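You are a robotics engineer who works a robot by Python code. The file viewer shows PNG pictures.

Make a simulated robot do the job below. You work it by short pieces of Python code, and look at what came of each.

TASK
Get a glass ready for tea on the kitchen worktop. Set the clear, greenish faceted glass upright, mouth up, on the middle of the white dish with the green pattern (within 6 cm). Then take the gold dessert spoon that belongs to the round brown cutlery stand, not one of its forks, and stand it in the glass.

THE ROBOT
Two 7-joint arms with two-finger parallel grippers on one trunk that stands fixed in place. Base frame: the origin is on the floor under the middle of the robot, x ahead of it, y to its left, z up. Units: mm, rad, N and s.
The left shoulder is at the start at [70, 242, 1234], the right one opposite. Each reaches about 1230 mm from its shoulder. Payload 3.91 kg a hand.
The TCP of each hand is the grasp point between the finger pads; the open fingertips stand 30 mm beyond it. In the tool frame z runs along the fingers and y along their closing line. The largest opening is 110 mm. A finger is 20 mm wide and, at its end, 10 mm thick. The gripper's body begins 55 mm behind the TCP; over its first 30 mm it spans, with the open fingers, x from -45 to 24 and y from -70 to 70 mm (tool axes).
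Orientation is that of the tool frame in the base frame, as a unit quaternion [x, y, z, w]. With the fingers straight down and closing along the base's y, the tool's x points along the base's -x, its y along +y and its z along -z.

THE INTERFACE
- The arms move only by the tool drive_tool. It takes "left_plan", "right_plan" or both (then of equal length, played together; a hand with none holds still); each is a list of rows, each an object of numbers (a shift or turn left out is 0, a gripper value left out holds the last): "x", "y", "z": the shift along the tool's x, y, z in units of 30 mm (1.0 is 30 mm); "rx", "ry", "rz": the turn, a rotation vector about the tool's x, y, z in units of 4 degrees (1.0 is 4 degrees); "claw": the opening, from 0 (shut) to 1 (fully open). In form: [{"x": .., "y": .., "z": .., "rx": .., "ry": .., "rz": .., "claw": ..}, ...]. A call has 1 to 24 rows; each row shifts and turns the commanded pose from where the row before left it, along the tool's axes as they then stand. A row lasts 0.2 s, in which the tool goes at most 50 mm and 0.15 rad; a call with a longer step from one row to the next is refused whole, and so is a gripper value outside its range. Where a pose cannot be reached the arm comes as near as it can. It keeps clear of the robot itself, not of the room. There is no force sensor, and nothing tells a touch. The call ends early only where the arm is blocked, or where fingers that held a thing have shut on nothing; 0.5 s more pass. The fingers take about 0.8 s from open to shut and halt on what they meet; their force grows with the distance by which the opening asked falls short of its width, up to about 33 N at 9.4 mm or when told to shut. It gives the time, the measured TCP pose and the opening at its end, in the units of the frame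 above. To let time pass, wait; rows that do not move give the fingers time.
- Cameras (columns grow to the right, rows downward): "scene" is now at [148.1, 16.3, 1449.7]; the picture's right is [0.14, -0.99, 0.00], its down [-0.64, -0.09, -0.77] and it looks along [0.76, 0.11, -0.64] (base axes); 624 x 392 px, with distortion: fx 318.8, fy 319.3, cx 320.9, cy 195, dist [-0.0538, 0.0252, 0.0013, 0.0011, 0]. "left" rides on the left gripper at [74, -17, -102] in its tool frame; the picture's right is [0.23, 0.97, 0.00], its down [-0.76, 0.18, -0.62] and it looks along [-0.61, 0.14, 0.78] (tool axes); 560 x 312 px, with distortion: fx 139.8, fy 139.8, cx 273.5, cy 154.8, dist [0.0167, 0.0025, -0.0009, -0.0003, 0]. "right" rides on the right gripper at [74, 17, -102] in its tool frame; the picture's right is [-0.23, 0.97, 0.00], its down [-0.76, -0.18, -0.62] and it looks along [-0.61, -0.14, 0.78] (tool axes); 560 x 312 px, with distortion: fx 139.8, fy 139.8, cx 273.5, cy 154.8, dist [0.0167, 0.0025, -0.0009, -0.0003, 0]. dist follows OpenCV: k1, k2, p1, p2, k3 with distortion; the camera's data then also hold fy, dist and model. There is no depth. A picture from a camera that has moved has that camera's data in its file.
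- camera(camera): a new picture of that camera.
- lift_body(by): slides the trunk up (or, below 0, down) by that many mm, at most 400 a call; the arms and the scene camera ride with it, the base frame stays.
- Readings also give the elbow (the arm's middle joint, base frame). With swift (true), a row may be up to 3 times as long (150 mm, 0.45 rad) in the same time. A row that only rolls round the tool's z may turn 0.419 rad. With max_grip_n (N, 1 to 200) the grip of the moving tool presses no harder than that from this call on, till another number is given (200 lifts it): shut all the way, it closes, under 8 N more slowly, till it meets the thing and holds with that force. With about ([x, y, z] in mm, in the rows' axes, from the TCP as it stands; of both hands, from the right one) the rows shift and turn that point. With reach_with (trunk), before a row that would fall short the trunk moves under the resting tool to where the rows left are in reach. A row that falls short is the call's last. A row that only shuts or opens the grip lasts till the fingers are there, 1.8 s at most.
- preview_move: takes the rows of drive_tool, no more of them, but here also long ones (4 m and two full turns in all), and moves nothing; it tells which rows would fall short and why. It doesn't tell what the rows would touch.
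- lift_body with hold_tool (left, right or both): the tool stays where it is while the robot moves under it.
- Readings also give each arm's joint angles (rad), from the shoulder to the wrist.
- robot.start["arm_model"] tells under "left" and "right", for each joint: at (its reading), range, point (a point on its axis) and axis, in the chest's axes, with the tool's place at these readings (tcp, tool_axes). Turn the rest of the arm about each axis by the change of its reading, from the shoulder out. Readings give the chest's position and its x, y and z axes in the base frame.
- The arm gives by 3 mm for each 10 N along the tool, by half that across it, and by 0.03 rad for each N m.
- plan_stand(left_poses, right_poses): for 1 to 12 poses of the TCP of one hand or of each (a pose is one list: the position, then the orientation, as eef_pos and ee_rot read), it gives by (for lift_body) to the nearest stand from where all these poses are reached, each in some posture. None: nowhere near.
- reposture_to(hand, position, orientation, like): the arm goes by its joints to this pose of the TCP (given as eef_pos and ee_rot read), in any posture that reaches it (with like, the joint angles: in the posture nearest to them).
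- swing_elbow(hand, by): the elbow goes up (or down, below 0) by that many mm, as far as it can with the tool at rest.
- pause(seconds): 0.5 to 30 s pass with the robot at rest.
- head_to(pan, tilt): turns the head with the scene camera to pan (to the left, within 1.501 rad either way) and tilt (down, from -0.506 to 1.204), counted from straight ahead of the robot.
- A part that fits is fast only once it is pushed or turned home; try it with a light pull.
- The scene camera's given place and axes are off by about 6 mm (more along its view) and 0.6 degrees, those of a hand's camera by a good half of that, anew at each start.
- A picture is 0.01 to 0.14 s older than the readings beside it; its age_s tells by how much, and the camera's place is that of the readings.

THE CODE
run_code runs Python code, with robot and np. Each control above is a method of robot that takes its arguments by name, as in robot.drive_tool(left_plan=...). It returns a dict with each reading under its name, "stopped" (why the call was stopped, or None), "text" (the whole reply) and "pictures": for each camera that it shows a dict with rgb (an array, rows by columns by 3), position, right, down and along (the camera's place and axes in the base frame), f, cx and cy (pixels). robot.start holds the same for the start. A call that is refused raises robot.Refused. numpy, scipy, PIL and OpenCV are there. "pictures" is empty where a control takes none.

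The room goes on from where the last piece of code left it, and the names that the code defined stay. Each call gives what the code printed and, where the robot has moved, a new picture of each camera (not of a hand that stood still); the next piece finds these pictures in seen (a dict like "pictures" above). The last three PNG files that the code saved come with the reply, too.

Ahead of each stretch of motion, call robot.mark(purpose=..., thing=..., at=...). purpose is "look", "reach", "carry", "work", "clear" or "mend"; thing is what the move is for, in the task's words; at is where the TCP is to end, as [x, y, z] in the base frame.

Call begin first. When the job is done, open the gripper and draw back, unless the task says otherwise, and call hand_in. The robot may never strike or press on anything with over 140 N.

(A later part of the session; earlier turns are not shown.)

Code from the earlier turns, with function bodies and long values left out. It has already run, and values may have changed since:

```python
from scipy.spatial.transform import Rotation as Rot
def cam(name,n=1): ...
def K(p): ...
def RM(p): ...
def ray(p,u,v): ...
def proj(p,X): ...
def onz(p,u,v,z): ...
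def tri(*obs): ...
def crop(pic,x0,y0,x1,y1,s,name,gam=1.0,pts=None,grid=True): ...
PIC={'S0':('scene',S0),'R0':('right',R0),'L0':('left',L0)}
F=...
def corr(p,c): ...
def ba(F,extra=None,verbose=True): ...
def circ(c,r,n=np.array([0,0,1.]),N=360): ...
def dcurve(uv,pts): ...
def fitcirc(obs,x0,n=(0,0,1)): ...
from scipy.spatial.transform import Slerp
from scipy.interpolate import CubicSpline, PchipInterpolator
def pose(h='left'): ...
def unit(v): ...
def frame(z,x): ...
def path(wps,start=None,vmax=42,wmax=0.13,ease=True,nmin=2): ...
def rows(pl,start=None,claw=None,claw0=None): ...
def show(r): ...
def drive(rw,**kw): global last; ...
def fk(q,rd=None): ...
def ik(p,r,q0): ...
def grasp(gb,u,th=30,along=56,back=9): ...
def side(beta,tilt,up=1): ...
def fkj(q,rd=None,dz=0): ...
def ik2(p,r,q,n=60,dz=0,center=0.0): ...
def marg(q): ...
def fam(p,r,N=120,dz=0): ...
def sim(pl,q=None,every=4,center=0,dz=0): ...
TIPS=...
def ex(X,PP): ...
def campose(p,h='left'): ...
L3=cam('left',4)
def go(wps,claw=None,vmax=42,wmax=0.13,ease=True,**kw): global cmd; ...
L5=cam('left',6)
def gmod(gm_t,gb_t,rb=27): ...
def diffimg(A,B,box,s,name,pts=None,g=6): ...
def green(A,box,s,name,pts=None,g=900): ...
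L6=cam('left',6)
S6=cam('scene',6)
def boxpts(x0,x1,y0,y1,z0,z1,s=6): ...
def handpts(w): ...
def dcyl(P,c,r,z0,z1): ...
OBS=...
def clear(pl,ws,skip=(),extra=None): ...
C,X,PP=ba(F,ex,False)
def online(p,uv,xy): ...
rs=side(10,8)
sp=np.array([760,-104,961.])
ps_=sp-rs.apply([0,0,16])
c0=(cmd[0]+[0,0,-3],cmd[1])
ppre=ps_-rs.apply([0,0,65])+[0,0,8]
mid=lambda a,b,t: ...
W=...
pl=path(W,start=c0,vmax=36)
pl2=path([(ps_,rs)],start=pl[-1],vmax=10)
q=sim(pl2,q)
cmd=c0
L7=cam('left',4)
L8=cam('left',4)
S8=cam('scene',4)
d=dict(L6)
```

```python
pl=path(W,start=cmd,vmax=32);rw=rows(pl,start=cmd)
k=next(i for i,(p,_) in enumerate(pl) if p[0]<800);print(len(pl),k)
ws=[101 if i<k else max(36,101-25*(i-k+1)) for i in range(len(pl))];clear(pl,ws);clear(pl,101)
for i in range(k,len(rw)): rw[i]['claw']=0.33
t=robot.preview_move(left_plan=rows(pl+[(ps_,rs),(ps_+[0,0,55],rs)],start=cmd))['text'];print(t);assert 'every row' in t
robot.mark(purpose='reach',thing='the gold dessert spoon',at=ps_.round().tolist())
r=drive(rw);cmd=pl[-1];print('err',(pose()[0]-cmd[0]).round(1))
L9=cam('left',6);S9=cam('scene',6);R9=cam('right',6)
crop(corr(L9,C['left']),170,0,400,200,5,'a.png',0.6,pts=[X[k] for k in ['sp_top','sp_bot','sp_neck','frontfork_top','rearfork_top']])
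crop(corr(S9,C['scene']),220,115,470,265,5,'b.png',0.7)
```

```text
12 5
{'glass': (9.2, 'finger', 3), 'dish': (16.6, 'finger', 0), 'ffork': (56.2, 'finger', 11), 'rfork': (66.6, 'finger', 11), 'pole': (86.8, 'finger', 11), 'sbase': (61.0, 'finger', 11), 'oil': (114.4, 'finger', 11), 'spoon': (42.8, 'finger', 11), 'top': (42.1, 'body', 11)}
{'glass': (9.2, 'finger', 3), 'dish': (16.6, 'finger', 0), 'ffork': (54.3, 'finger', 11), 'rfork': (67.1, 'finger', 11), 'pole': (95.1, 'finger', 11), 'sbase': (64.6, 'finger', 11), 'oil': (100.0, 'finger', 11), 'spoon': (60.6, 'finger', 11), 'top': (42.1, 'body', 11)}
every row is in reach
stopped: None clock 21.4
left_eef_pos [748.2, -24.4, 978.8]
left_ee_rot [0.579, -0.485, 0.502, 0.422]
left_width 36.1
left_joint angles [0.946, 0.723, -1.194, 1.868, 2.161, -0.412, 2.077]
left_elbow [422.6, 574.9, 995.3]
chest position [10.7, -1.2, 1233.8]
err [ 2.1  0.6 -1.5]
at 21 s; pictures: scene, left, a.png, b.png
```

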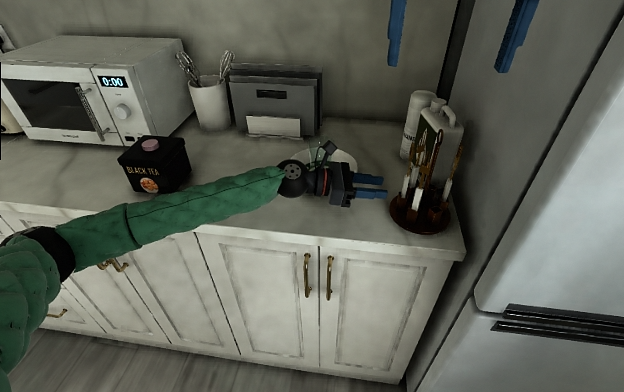

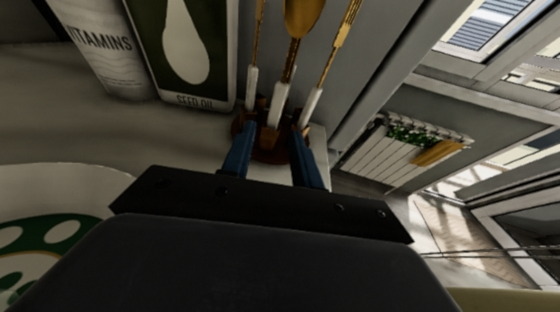

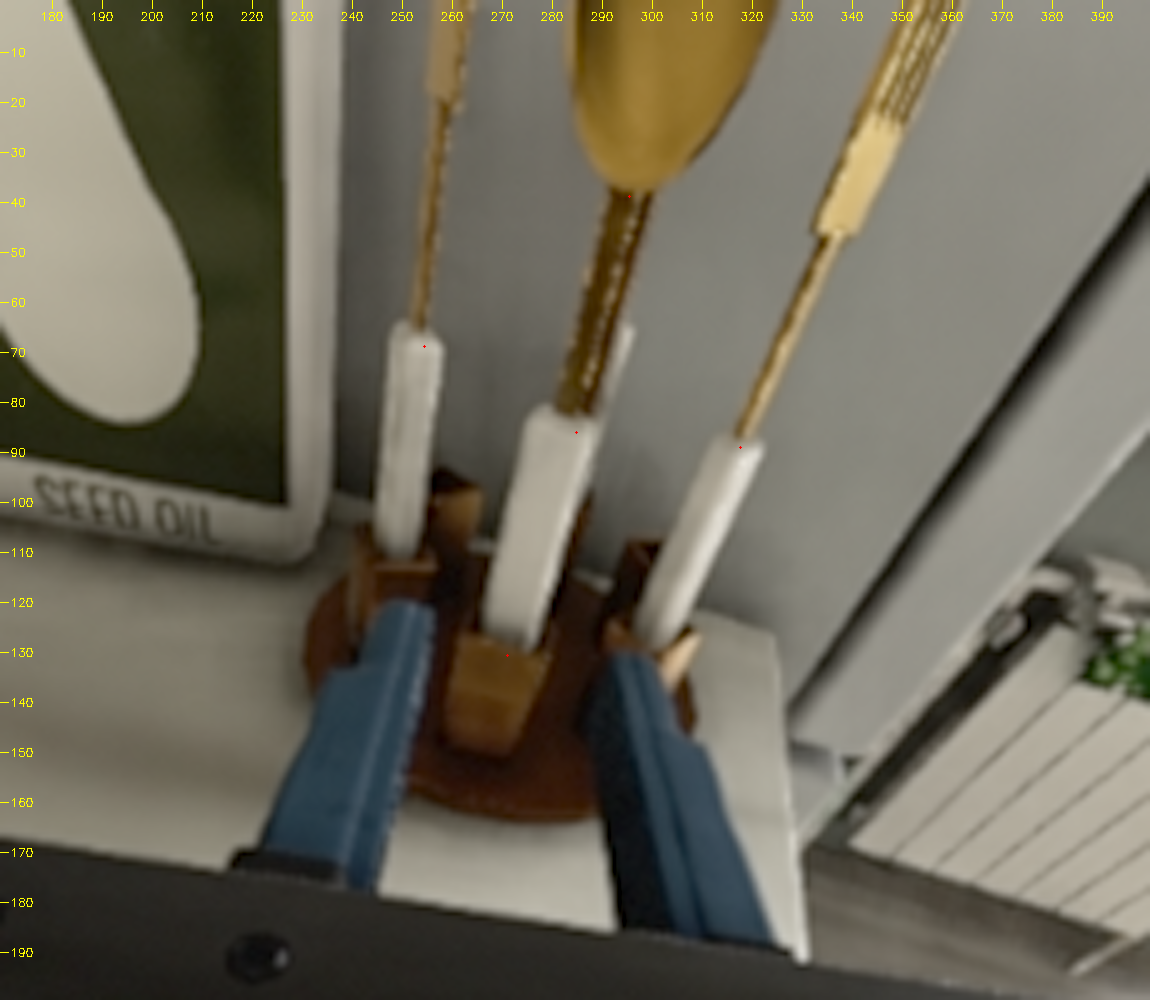

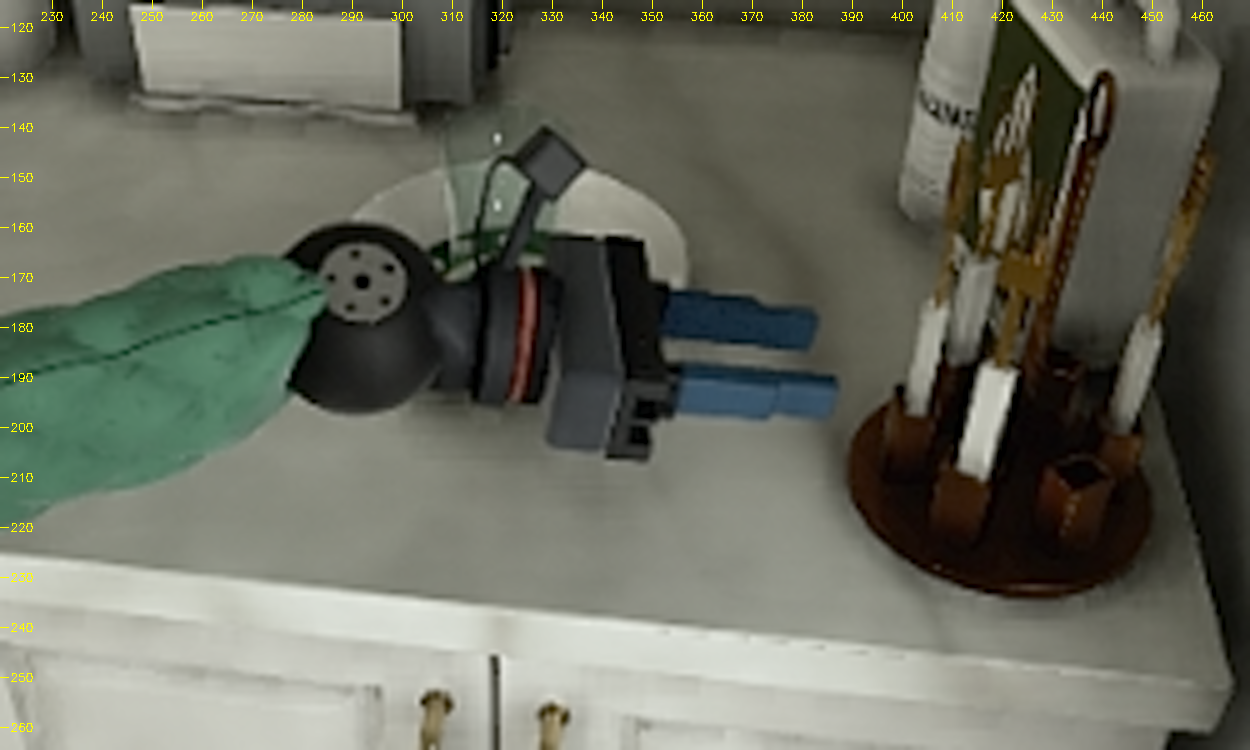

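```python
PIC.update({'L9':('left',L9),'S9':('scene',S9)})
F['sp_top']['L9']=(283.5,83);F['sp_top']['S0']=(407.3,176);F['sp_top'].pop('R0',None)
F['frontfork_top']['L9']=(317.8,87);F['rearfork_top']['L9']=(253.5,66);F['sp_neck']['L9']=(295.8,37.5)
F['sockA']={'L9':(261,127),'L6':(386.5,78.3),'L5':(376.5,94.5)}
F['sockB']={'L9':(279,131),'L6':(398.5,87),'L5':(386.5,101)}
F['sockA0']={'L9':(258.5,147),'L6':(366,98.5)}
F['sockB0']={'L9':(272,150.5),'L6':(375.5,105)}
p9,r9=campose(L9);p3,r3=campose(L3)
OWN=[('L9',p9+r9.apply([10,-18,30]),(256.5,121)),('L9',p9+r9.apply([10,18,30]),(292.5,130.3)),('L9',p9+r9.apply([10,-54.7,30]),(216.7,112.7)),('L9',p9+r9.apply([10,54.7,30]),(326,137)),('L9',p9+r9.apply([-10,-54.7,30]),(216.8,130.5)),('L9',p9+r9.apply([-10,54.7,30]),(319,151))]
for k,Xp,uv in OWN: print(proj(corr(L9,C['left']),Xp)[0].round(1),proj(L9,Xp)[0].round(1),uv)
TIPS+=OWN
C,X,PP=ba(F,ex,False)
for k,Xp,uv in OWN: print((proj(PP[k],Xp)[0]-uv).round(1),end=' ')
print(C['left'][:3],np.degrees(C['left'][3:]))
for k in ['sp_top','sp_neck','sockA','sockB','sockA0','sockB0','frontfork_top','rearfork_top','dish']: print(k,X[k].round(1),{n:tuple((proj(PP[n],X[k])[0]-uv).round(1).tolist()) for n,uv in F[k].items()})
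def ony(p,uv,y):
    o,d=ray(p,*uv);return (o+d*(y-o[1])/d[1]).round(1)
for uv in [(274.5,85),(289,87),(266,124),(278.5,126),(283.5,5),(324,3)]: print(uv,ony(PP['L9'],uv,-103))
crop(PP['L9'],245,70,310,160,12,'a.png',0.7)
```

```text
[256.5 122.4] [258.4 122.3] (256.5, 121)
[291.5 129.8] [292.6 129.6] (292.5, 130.3)
[217.9 114.2] [220.6 114.2] (216.7, 112.7)
[324.7 136.7] [325.2 136.5] (326, 137)
[218.2 132.4] [220.7 132.1] (216.8, 130.5)
[316.8 151.4] [317.4 151. ] (319, 151)
[0.3 0.4] [-0.7 -1.2] [1.4 0.2] [-0.9 -0.7] [1.5 0.8] [-1.9  0.1] [0.89640844 0.75391737 3.30953942] [ 0.29495686  0.18478039 -0.22144485]
sp_top [ 759.5 -104.6 1007.8] {'S0': (0.5, -0.5), 'L0': (0.4, -0.6), 'L6': (0.9, -1.6), 'L5': (-1.5, 0.5), 'L9': (0.1, 0.6)}
sp_neck [ 759.7 -102.1 1049. ] {'L5': (-0.0, 0.1), 'S0': (-0.0, 1.1), 'L9': (-0.1, -0.4)}
sockA [772.7 -90.5 952.7] {'L9': (0.1, -0.7), 'L6': (0.7, 0.2), 'L5': (-2.0, 0.4)}
sockB [747.2 -97.5 948.3] {'L9': (0.2, 0.7), 'L6': (0.6, -1.1), 'L5': (-1.0, 0.1)}
sockA0 [770.7 -95.4 909.1] {'L9': (0.1, 0.4), 'L6': (-0.0, -0.5)}
sockB0 [748.1 -99.3 905.9] {'L9': (0.1, 1.0), 'L6': (-0.0, -1.3)}
frontfork_top [ 718.1 -129.5 1007.9] {'S0': (0.2, 0.0), 'R0': (-0.0, -0.6), 'L6': (1.3, -1.4), 'L5': (-1.7, 0.7), 'L9': (-0.3, 0.5)}
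rearfork_top [ 802.2 -126.3 1008.2] {'S0': (-0.3, -0.3), 'R0': (0.0, -0.3), 'L0': (-1.2, 0.2), 'L6': (0.6, -1.0), 'L5': (-1.7, 0.9), 'L9': (-0.1, 0.7)}
dish [878.3 110.5 903.4] {'S0': (-0.2, 0.3), 'R0': (0.5, 0.1), 'L0': (0.3, -0.1), 'L5': (-0.8, 0.3), 'S5': (-0.1, 0.0), 'L6': (0.8, -0.8)}
(274.5, 85) [ 769.  -103.  1003.9]
(289, 87) [ 752.4 -103.  1006.8]
(266, 124) [ 768.4 -103.   950.2]
(278.5, 126) [ 750.6 -103.   953.4]
(283.5, 5) [ 776.3 -103.  1065.1]
(324, 3) [ 745.2 -103.  1073.2]
at 21 s; pictures: a.png
```

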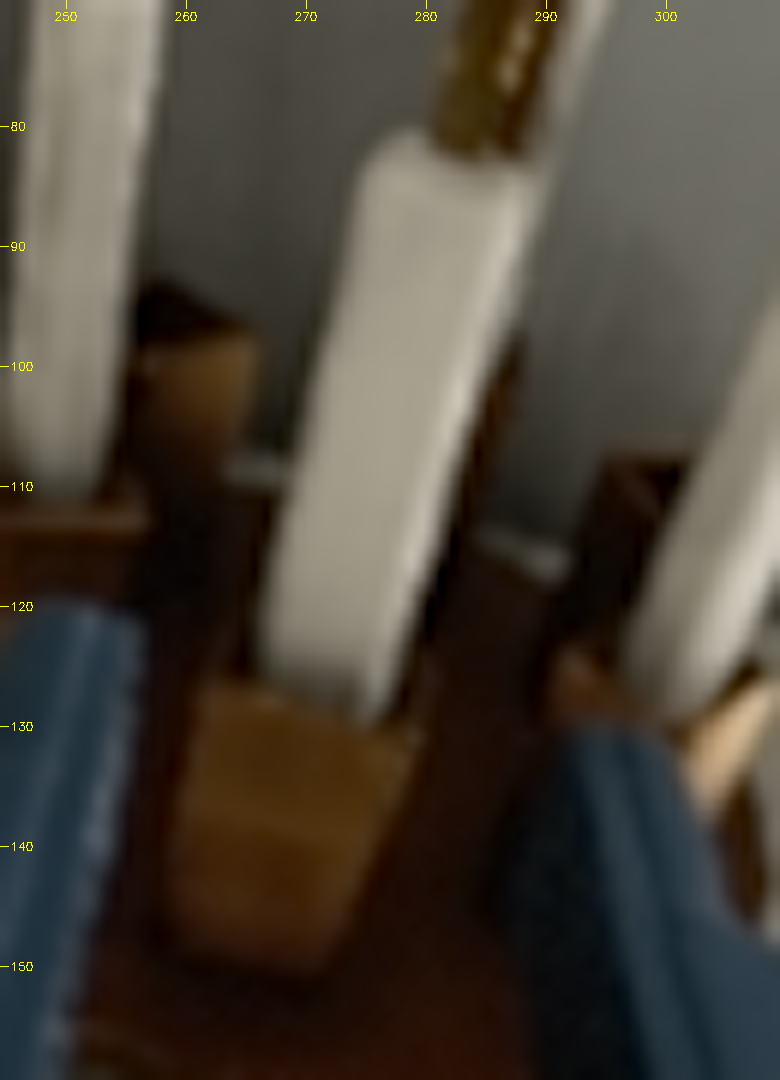

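```python
rs=side(6,8);sp=np.array([760,-104.5,967.5]);OFF=np.array([1.2,-0.3,-0.8]);ps_=sp-rs.apply([0,0,16])-OFF
pl2=path([(ps_,rs)],start=cmd,vmax=8);clear(pl2,36);sim(pl2)
robot.mark(purpose='reach',thing='the gold dessert spoon',at=ps_.round().tolist())
r=go([(ps_,rs)],vmax=18)
L10=cam('left',6);S10=cam('scene',6)
hp=np.array([[760+dx,-104.5,z] for dx in (-8,8) for z in range(950,1010,8)])
p10,r10=campose(L10);print(p10)
ax=p10+r10.apply([[x,0,16] for x in range(-20,40,5)])
crop(corr(L10,C['left']),200,40,360,200,7,'a.png',0.6,pts=np.r_[hp,ax])
crop(corr(S10,C['scene']),300,115,470,245,7,'b.png',0.7)
```

```text
{'glass': (45.3, 'body', 1), 'dish': (15.3, 'body', 7), 'ffork': (4.0, 'finger', 9), 'rfork': (4.9, 'finger', 9), 'pole': (25.3, 'finger', 9), 'sbase': (46.4, 'finger', 9), 'oil': (63.8, 'finger', 9), 'spoon': (8.4, 'finger', 7), 'top': (32.3, 'body', 9)}
0 [747. -29. 980.] [ 0.93  0.71 -1.18  1.85  2.17 -0.43  2.06] err 0.1 elbow [428. 567. 990.] wrist [ 715.  157. 1006.]
4 [752. -57. 975.] [ 0.95  0.66 -1.19  1.81  2.17 -0.44  2.05] err 0.1 elbow [444. 543. 983.] wrist [ 725.  130. 1002.]
8 [757. -85. 971.] [ 0.95  0.61 -1.2   1.77  2.17 -0.47  2.04] err 0.1 elbow [459. 518. 977.] wrist [736. 102. 997.]
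9 [757. -88. 971.] [ 0.95  0.6  -1.2   1.76  2.17 -0.47  2.04] err 0.0 elbow [460. 515. 976.] wrist [738.  99. 997.]
5 every row is in reach
stopped: None clock 23.5
left_eef_pos [756.9, -88.5, 968.3]
left_ee_rot [0.56, -0.504, 0.49, 0.438]
left_width 36.1
left_joint angles [0.965, 0.604, -1.222, 1.78, 2.164, -0.443, 2.04]
left_elbow [457.3, 521.2, 981.6]
chest position [10.5, -0.2, 1234.4]
cmd [757.1 -88.4 970.5] err [-0.2 -0.1 -2.2] [0.22 0.2  0.16]
[757.38057219 -86.68701869 966.93112297]
at 24 s; pictures: scene, left, a.png, b.png
```

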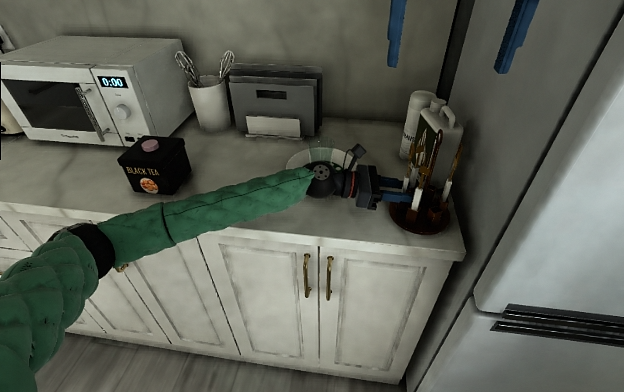

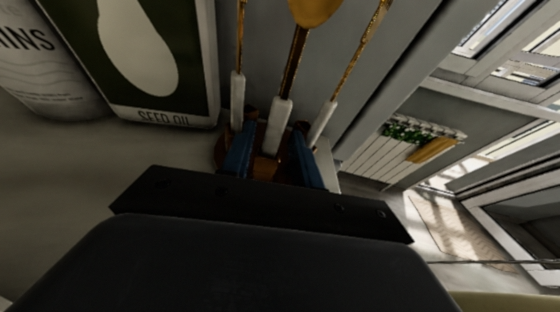

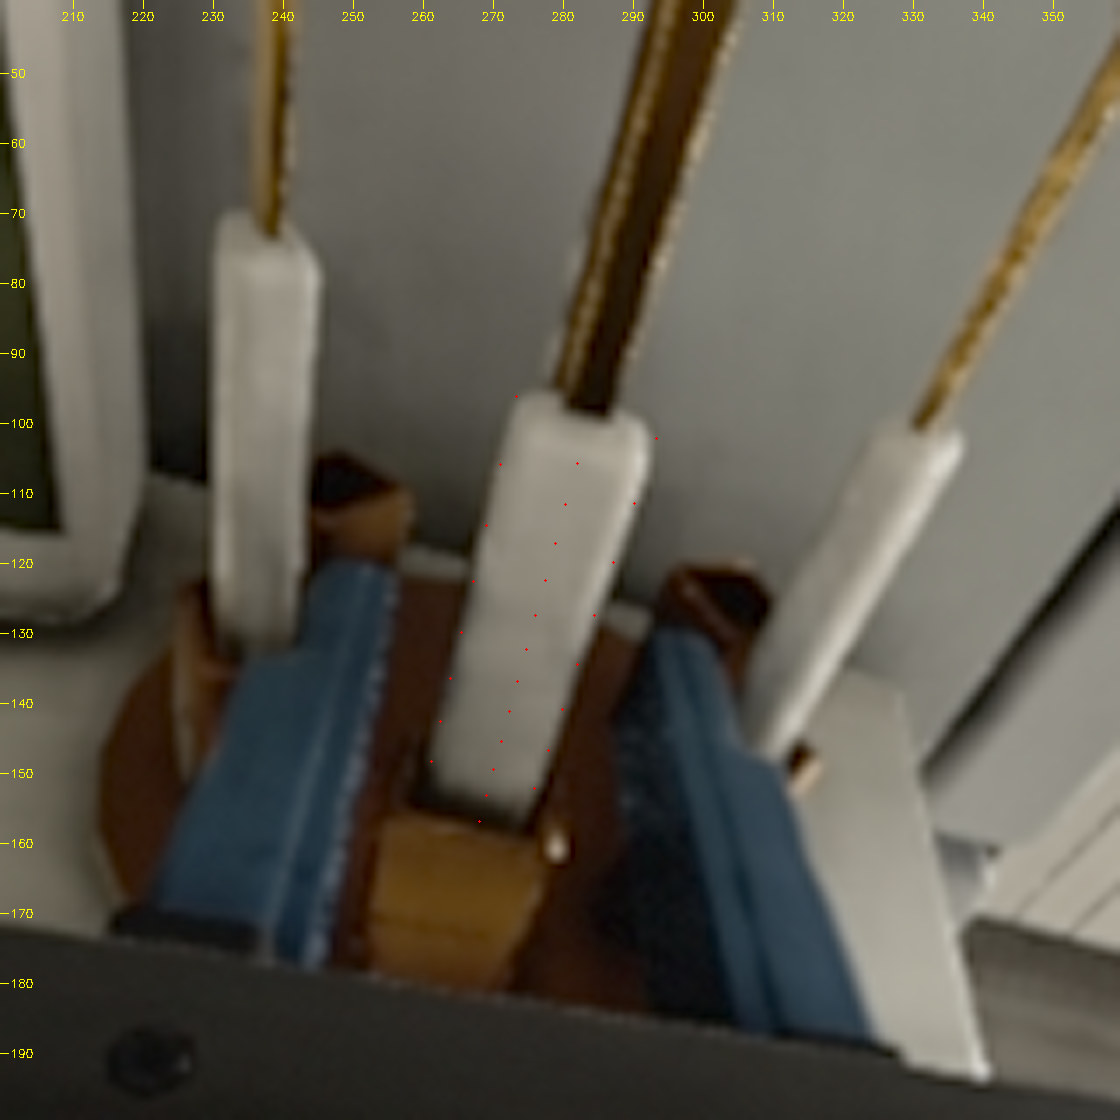

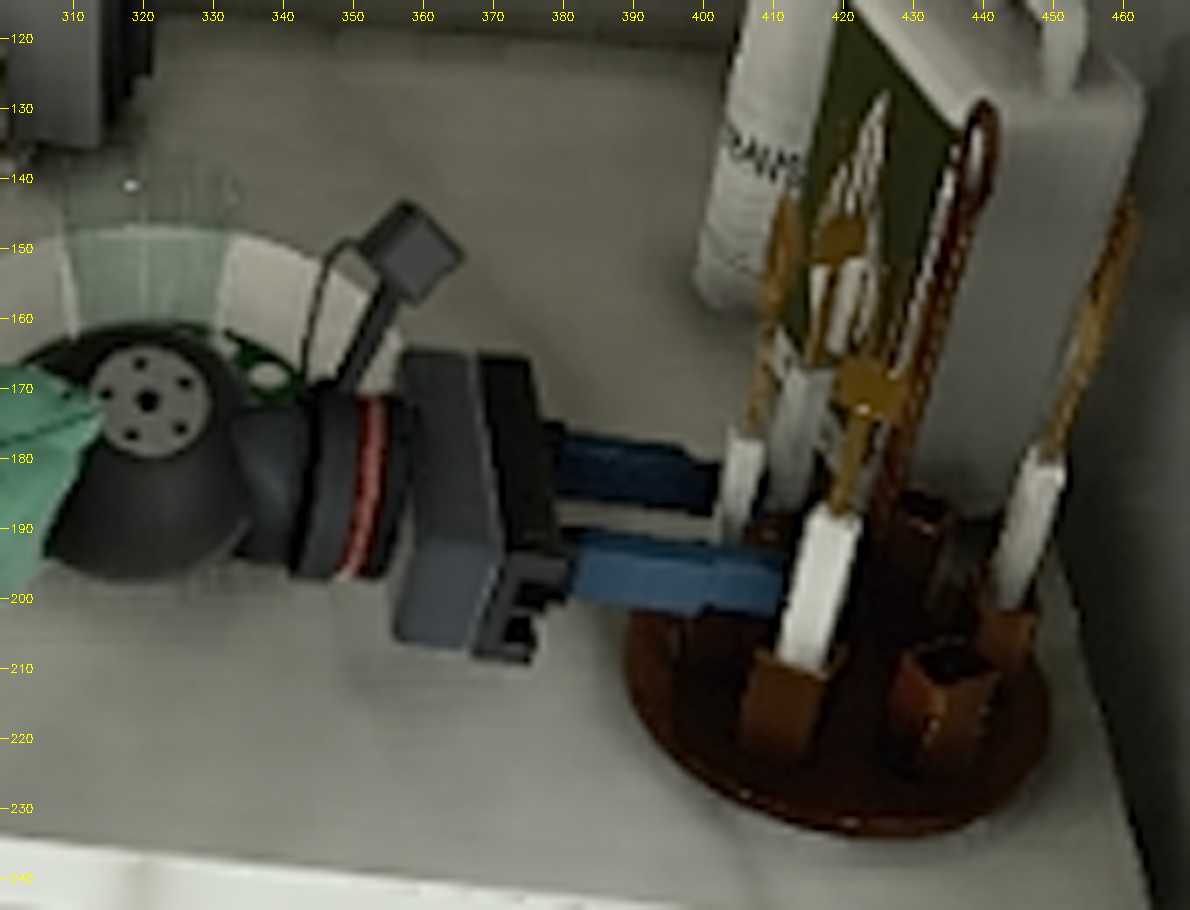

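```python
r=drive([{'claw':0}],max_grip_n=20)
L11=cam('left',4);S11=cam('scene',4)
crop(corr(L11,C['left']),200,0,380,200,5,'a.png',0.6,pts=hp)
crop(corr(S11,C['scene']),350,115,470,245,8,'b.png',0.7)
```

```text
stopped: None clock 25.0
left_eef_pos [757.2, -88.9, 968.6]
left_ee_rot [0.562, -0.505, 0.486, 0.439]
left_width 13.7
left_joint angles [0.97, 0.604, -1.227, 1.778, 2.162, -0.445, 2.053]
left_elbow [459.8, 519.7, 981.9]
chest position [10.3, -0.1, 1234.5]
at 25 s; pictures: scene, left, a.png, b.png
```

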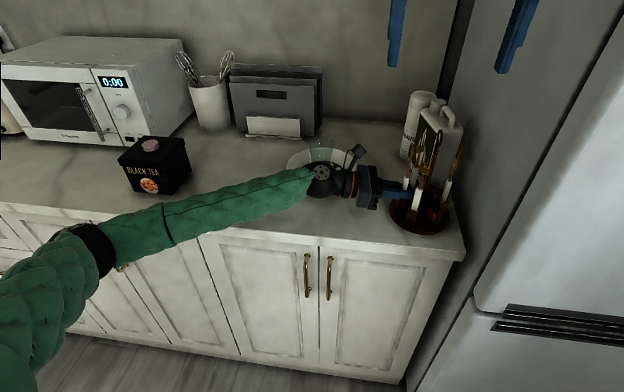

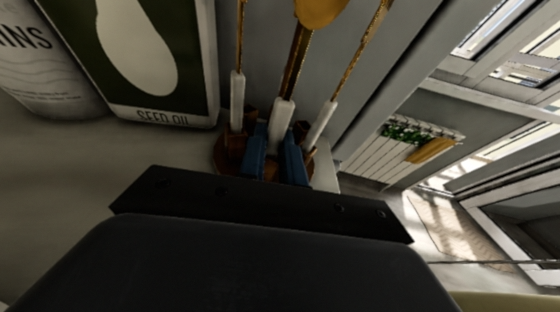

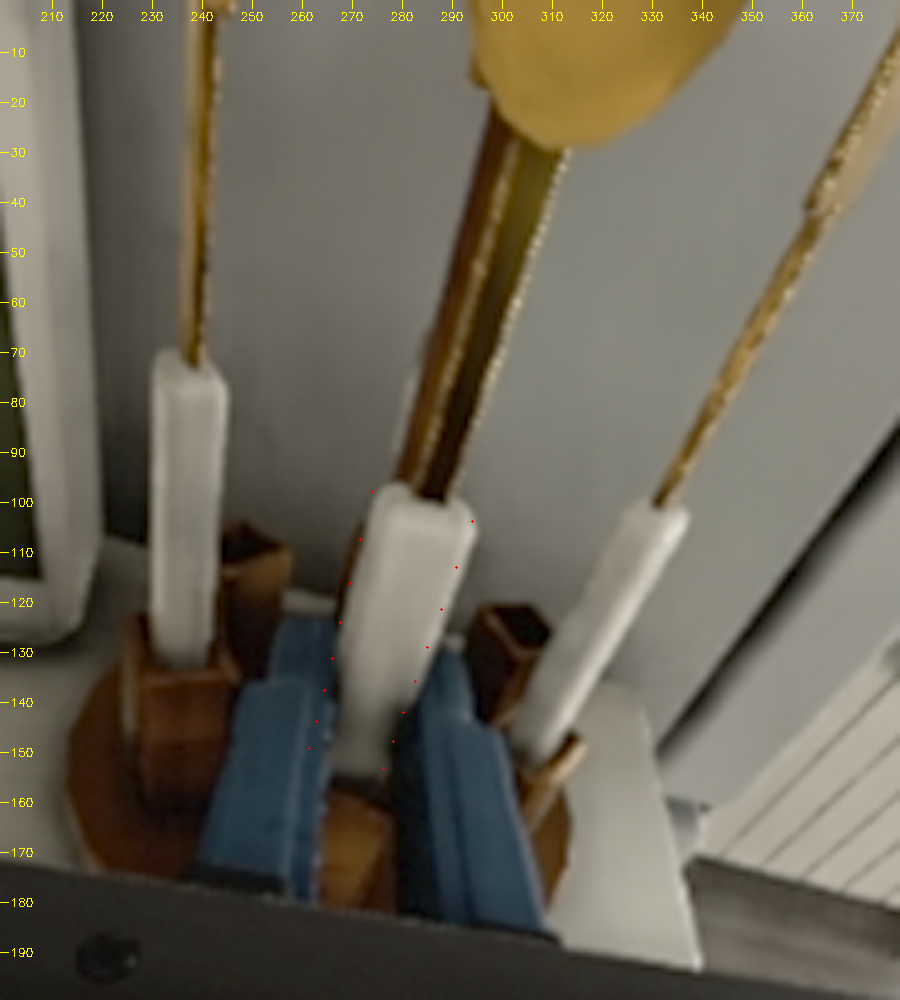

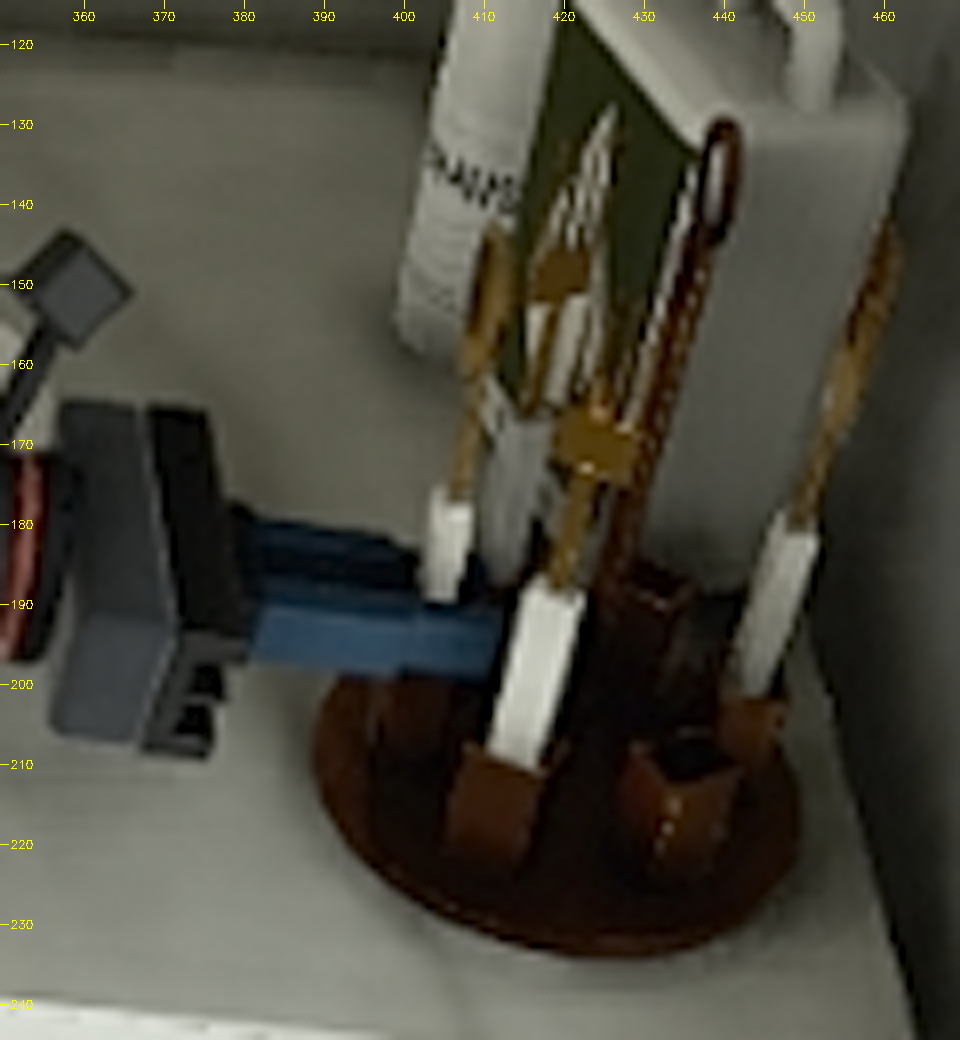

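```python
pT,rT=pose();pT=np.array([757.3,-88.2,968.3])
tip_t=rs.inv().apply(np.array([758,-101.5,1094.5])-pT);end_t=rs.inv().apply(np.array([759,-104.5,907])-pT);print(tip_t,end_t)
robot.mark(purpose='carry',thing='the gold dessert spoon',at=[880,100,1038])
r=go([(cmd[0]+[0,0,60],rs)],vmax=15)
L12=cam('left',4);S12=cam('scene',6);R12=cam('right',4)
def smod():
    pT,rT=pose();return pT+rT.apply(np.linspace(tip_t,end_t,12))
crop(corr(L12,C['left']),200,0,380,200,5,'a.png',0.6,pts=smod())
crop(corr(S12,C['scene']),350,105,470,245,8,'b.png',0.7,pts=smod())
```

```text
[126.82287582   0.69406323  -4.39277192] [-5.84226074e+01  1.31267291e-02  2.47602255e+01]
6 every row is in reach
stopped: None clock 27.1
left_eef_pos [758.3, -89.1, 1028.6]
left_ee_rot [0.563, -0.505, 0.486, 0.438]
left_width 13.7
left_joint angles [1.075, 0.627, -1.257, 1.827, 2.14, -0.424, 2.176]
left_elbow [477.9, 532.6, 1025.6]
chest position [12.3, -0.8, 1232.8]
cmd [ 757.1  -88.4 1030.5] err [ 1.2 -0.7 -1.9] [ 0.08 -0.28 -0.15]
at 27 s; pictures: scene, left, a.png, b.png
```

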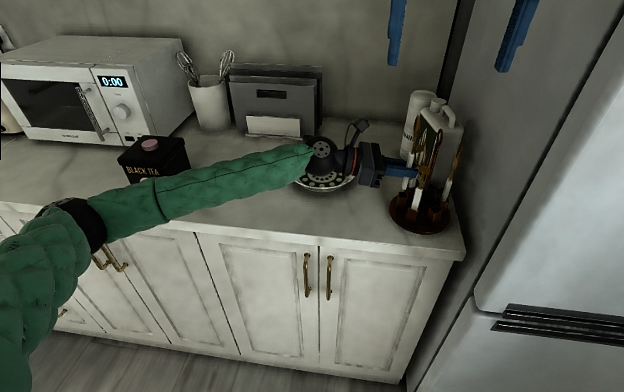

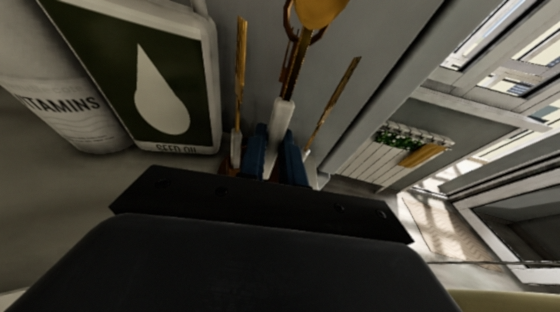

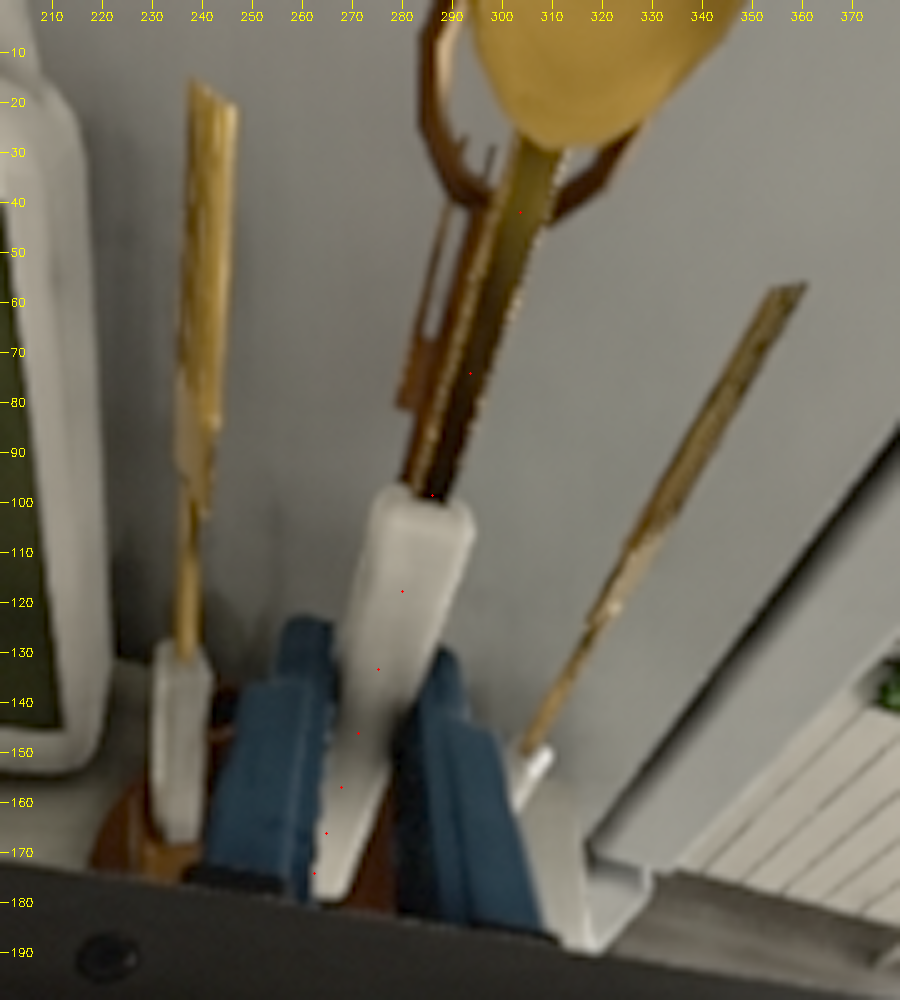

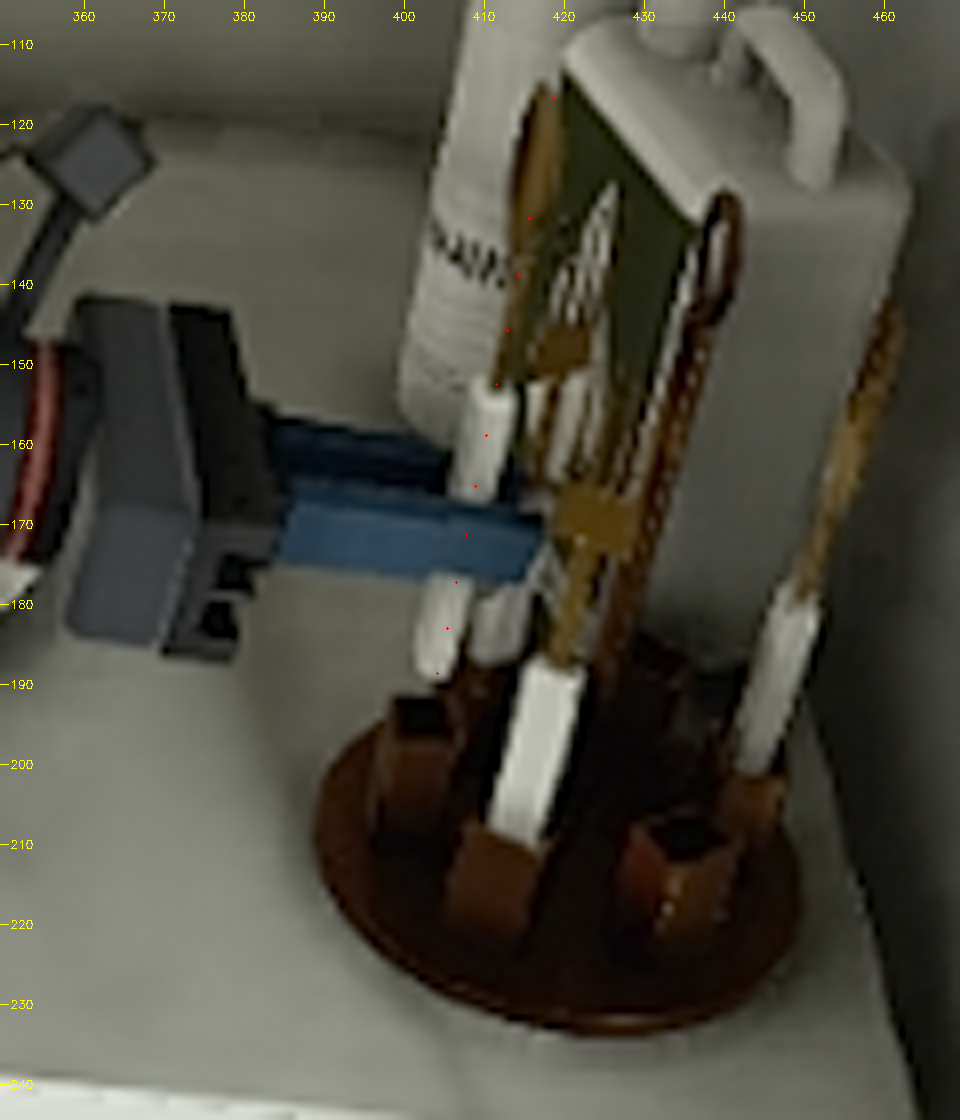

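```python
PIC.update({'L8':('left',L8),'S8':('scene',S8),'S10':('scene',S10)})
PP={k:corr(p,C[c]) for k,(c,p) in PIC.items()}
print(fitcirc({'L8':[(220,101),(227,77),(247,64.5),(275,61.5),(305,69),(331,87),(344,107),(346.5,130),(339,150)],'S8':[(308,142),(334,142),(321,135.5)]},[876,112,1009,35]))
G=np.array([876.3,112,1010.])
tip_t=np.array([127.8,0.7,-5.2]);sp_pts=np.concatenate([np.linspace(tip_t,end_t,30)+[0,y,z] for y in (-8,8) for z in (-4,4)])
BI=12;ri=side(BI,13,-1);hdir=np.array([np.sin(np.radians(BI)),-np.cos(np.radians(BI)),0])
def tcp_for(off,z,r=None):
    r=r or ri;return np.array([G[0],G[1],z])+hdir*off-r.apply(tip_t)
pa=tcp_for(4,1032)-np.array([1,-0.3,-1.7]);pf=tcp_for(-14,915);print(pa,pf)
dr=np.r_[0,0.06,0.12,[0.146]*20,0.06];roll=np.cumsum(dr)/dr.sum()*np.pi
f=PchipInterpolator([0,4,14,21,24],[cmd[0],cmd[0]+[2,48,32],[815,55,1145],pa+[-9,-7,6],pa])
pl=[(f(i+1),mid(rs,side(BI,13),(i+1)/24)*Rot.from_rotvec([0,0,roll[i]])) for i in range(24)]
print((pl[-1][1].inv()*ri).magnitude())
clear(pl,14,skip=('spoon',),extra=sp_pts);q=sim(pl)
pl2=path([(pf,ri)],start=pl[-1],vmax=15);sim(pl2,q);clear(pl2,40,skip=('spoon',))
rw=rows(pl,start=cmd);print(robot.preview_move(left_plan=rw)['text'],robot.preview_move(left_plan=rows(pl[1::2]+pl2,start=cmd))['text'])
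green(PP['S10'],(295,125,345,170),14,'a.png',circ(G,35,N=40))
crop(PP['L8'],200,45,365,190,6,'b.png',0.7,circ(G,35,N=40))
```

```text
(array([ 875.4,  113.6, 1006.8,   38.1]), array([0.7, 1.6, 0. , 1.1, 0.6, 0.4, 0.7, 0.2, 0.1, 1.5, 0.9, 0. ]))
[ 882.4775748    75.16535146 1157.0547488 ] [ 879.73516436   92.47200828 1038.3547488 ]
9.50197851991224e-16
{'glass': (22.8, 'held', 23), 'dish': (77.5, 'body', 0), 'ffork': (20.6, 'finger', 0), 'rfork': (20.3, 'finger', 0), 'pole': (34.9, 'finger', 0), 'sbase': (66.5, 'held', 0), 'oil': (79.1, 'finger', 0), 'top': (76.5, 'held', 0)}
0 [ 757.  -76. 1038.] [ 1.06  0.65 -1.23  1.83  2.16 -0.45  2.16] err 0.0 elbow [ 476.  536. 1024.] wrist [ 737.  111. 1066.]
4 [ 761.  -29. 1071.] [ 1.02  0.7  -1.11  1.86  2.08 -0.54  1.79] err 0.0 elbow [ 454.  562. 1021.] wrist [ 737.  157. 1101.]
8 [ 780.   17. 1109.] [ 0.98  0.72 -0.96  1.85  2.03 -0.66  1.28] err 0.0 elbow [ 441.  572. 1014.] wrist [ 753.  202. 1142.]
12 [ 808.   51. 1140.] [ 0.96  0.7  -0.83  1.8   2.   -0.79  0.74] err 0.0 elbow [ 442.  566. 1006.] wrist [ 778.  235. 1176.]
16 [ 842.   62. 1156.] [ 0.96  0.64 -0.75  1.72  1.94 -0.88  0.18] err 0.0 elbow [457. 542. 997.] wrist [ 809.  245. 1194.]
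20 [ 873.   68. 1163.] [ 0.96  0.58 -0.69  1.64  1.89 -0.95 -0.4 ] err 0.0 elbow [471. 516. 990.] wrist [ 837.  250. 1204.]
23 [ 882.   75. 1157.] [ 0.94  0.56 -0.66  1.62  1.85 -0.98 -0.75] err 0.1 elbow [471. 509. 982.] wrist [ 844.  256. 1200.]
0 [ 882.   76. 1150.] [ 0.93  0.57 -0.66  1.62  1.86 -0.98 -0.76] err 0.0 elbow [468. 510. 979.] wrist [ 844.  257. 1192.]
4 [ 881.   85. 1090.] [ 0.86  0.57 -0.65  1.61  1.87 -0.97 -0.84] err 0.1 elbow [447. 512. 950.] wrist [ 842.  266. 1133.]
8 [ 880.   92. 1038.] [ 0.8   0.57 -0.65  1.59  1.88 -0.96 -0.93] err 0.0 elbow [429. 512. 928.] wrist [ 841.  274. 1081.]
{'glass': (15.2, 'finger', 8), 'dish': (30.2, 'cam', 8), 'ffork': (212.1, 'finger', 2), 'rfork': (169.3, 'finger', 2), 'pole': (206.8, 'finger', 0), 'sbase': (192.5, 'finger', 8), 'oil': (165.9, 'finger', 1), 'top': (61.2, 'cam', 8)}
every row is in reach every row is in reach
at 27 s; pictures: scene, a.png, b.png
```

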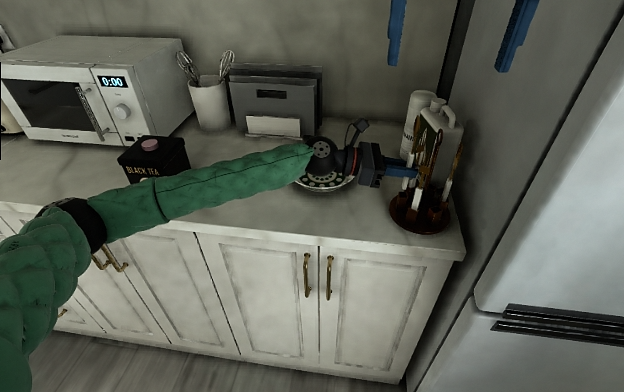

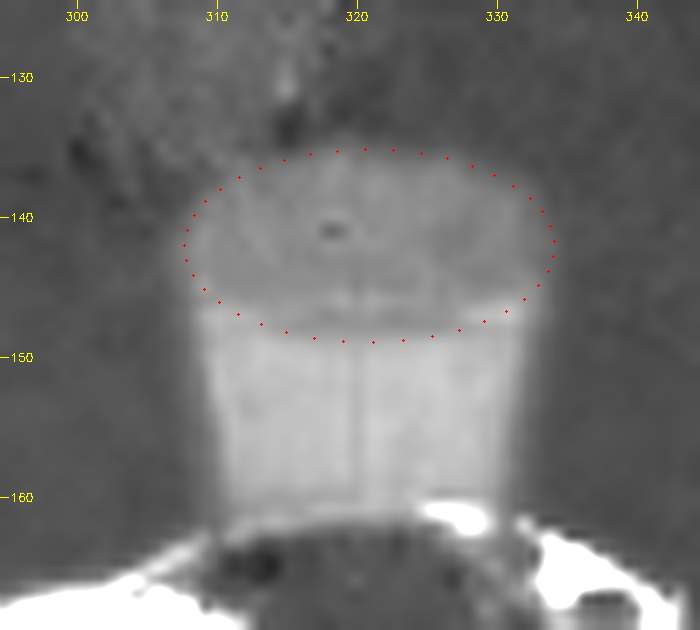

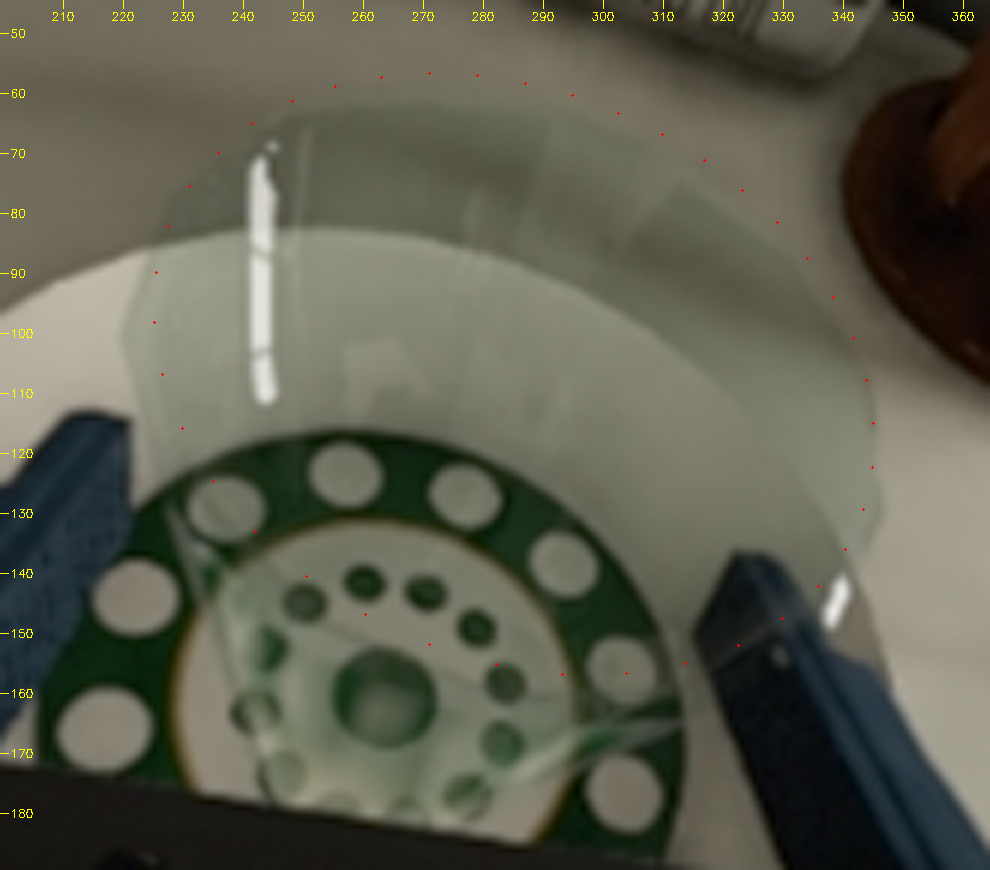

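```python
robot.mark(purpose='carry',thing='the gold dessert spoon',at=pf.round().tolist())
r=drive(rw);cmd=pl[-1];print('err',(pose()[0]-cmd[0]).round(1),np.degrees((cmd[1].inv()*pose()[1]).as_rotvec()).round(2))
G=np.array([876,113,1009.])
L13=cam('left',6);S13=cam('scene',6);R13=cam('right',6)
gl=np.r_[circ(G,35,N=40),circ([G[0],G[1],905],26,N=24)]
print(smod()[0])
crop(corr(L13,C['left']),150,0,450,200,4,'a.png',0.6,pts=np.r_[smod(),gl])
crop(corr(S13,C['scene']),260,45,380,205,7,'b.png',0.7,pts=np.r_[smod(),gl])
crop(corr(R13,C['right']),290,110,390,190,9,'c.png',0.8,pts=np.r_[smod(),gl])
```

```text
stopped: None clock 32.4
left_eef_pos [882.1, 77.8, 1157.2]
left_ee_rot [0.492, 0.61, -0.393, 0.481]
left_width 13.7
left_joint angles [0.949, 0.571, -0.665, 1.642, 1.85, -0.977, -0.728]
left_elbow [464.6, 514.0, 986.7]
chest position [10.7, 0.7, 1234.2]
err [-0.4  2.6  0.1] [ 0.13  0.2  -0.33]
[ 874.95481963  111.29394444 1033.96253783]
Traceback (most recent call last):
  File "code30", line 8, in <module>
    crop(corr(L13,C['left']),150,0,450,200,4,'a.png',0.6,pts=np.r_[smod(),gl])
    ~~~~^^^^^^^^^^^^^^^^^^^^^^^^^^^^^^^^^^^^^^^^^^^^^^^^^^^^^^^^^^^^^^^^^^^^^^
  File "code2", line 34, in crop
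    cv2.circle(im,(int((u-x0+.5)*s),int((v-y0+.5)*s)),1,(255,0,0),-1)
    ~~~~~~~~~~^^^^^^^^^^^^^^^^^^^^^^^^^^^^^^^^^^^^^^^^^^^^^^^^^^^^^^^
cv2.error: OpenCV(4.12.0) :-1: error: (-5:Bad argument) in function 'circle'
> Overload resolution failed:
>  - Can't parse 'center'. Sequence item with index 0 has a wrong type
>  - Can't parse 'center'. Sequence item with index 0 has a wrong type
at 32 s; pictures: scene, left
```

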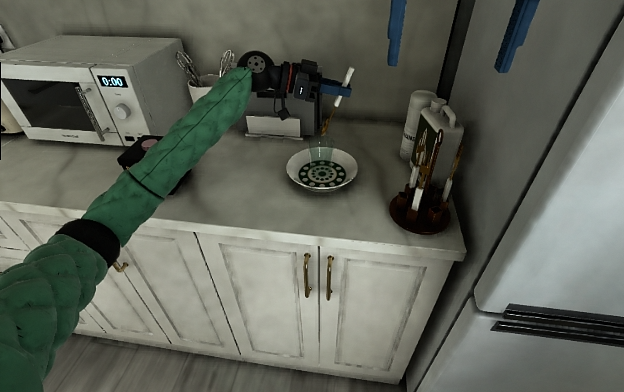

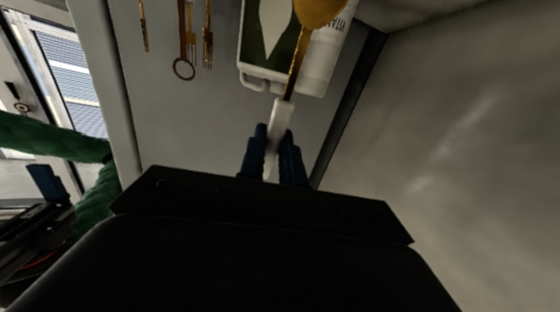

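```python
crop(corr(S13,C['scene']),260,45,380,205,7,'b.png',0.7,pts=np.r_[smod(),gl])
crop(corr(R13,C['right']),290,110,390,190,9,'c.png',0.8,pts=np.r_[smod(),gl])
green(corr(S13,C['scene']),(298,125,345,190),14,'a.png',np.r_[gl,circ([G[0],G[1],913],24,N=24)],g=700)
```

```text
at 32 s; pictures: b.png, c.png, a.png
```

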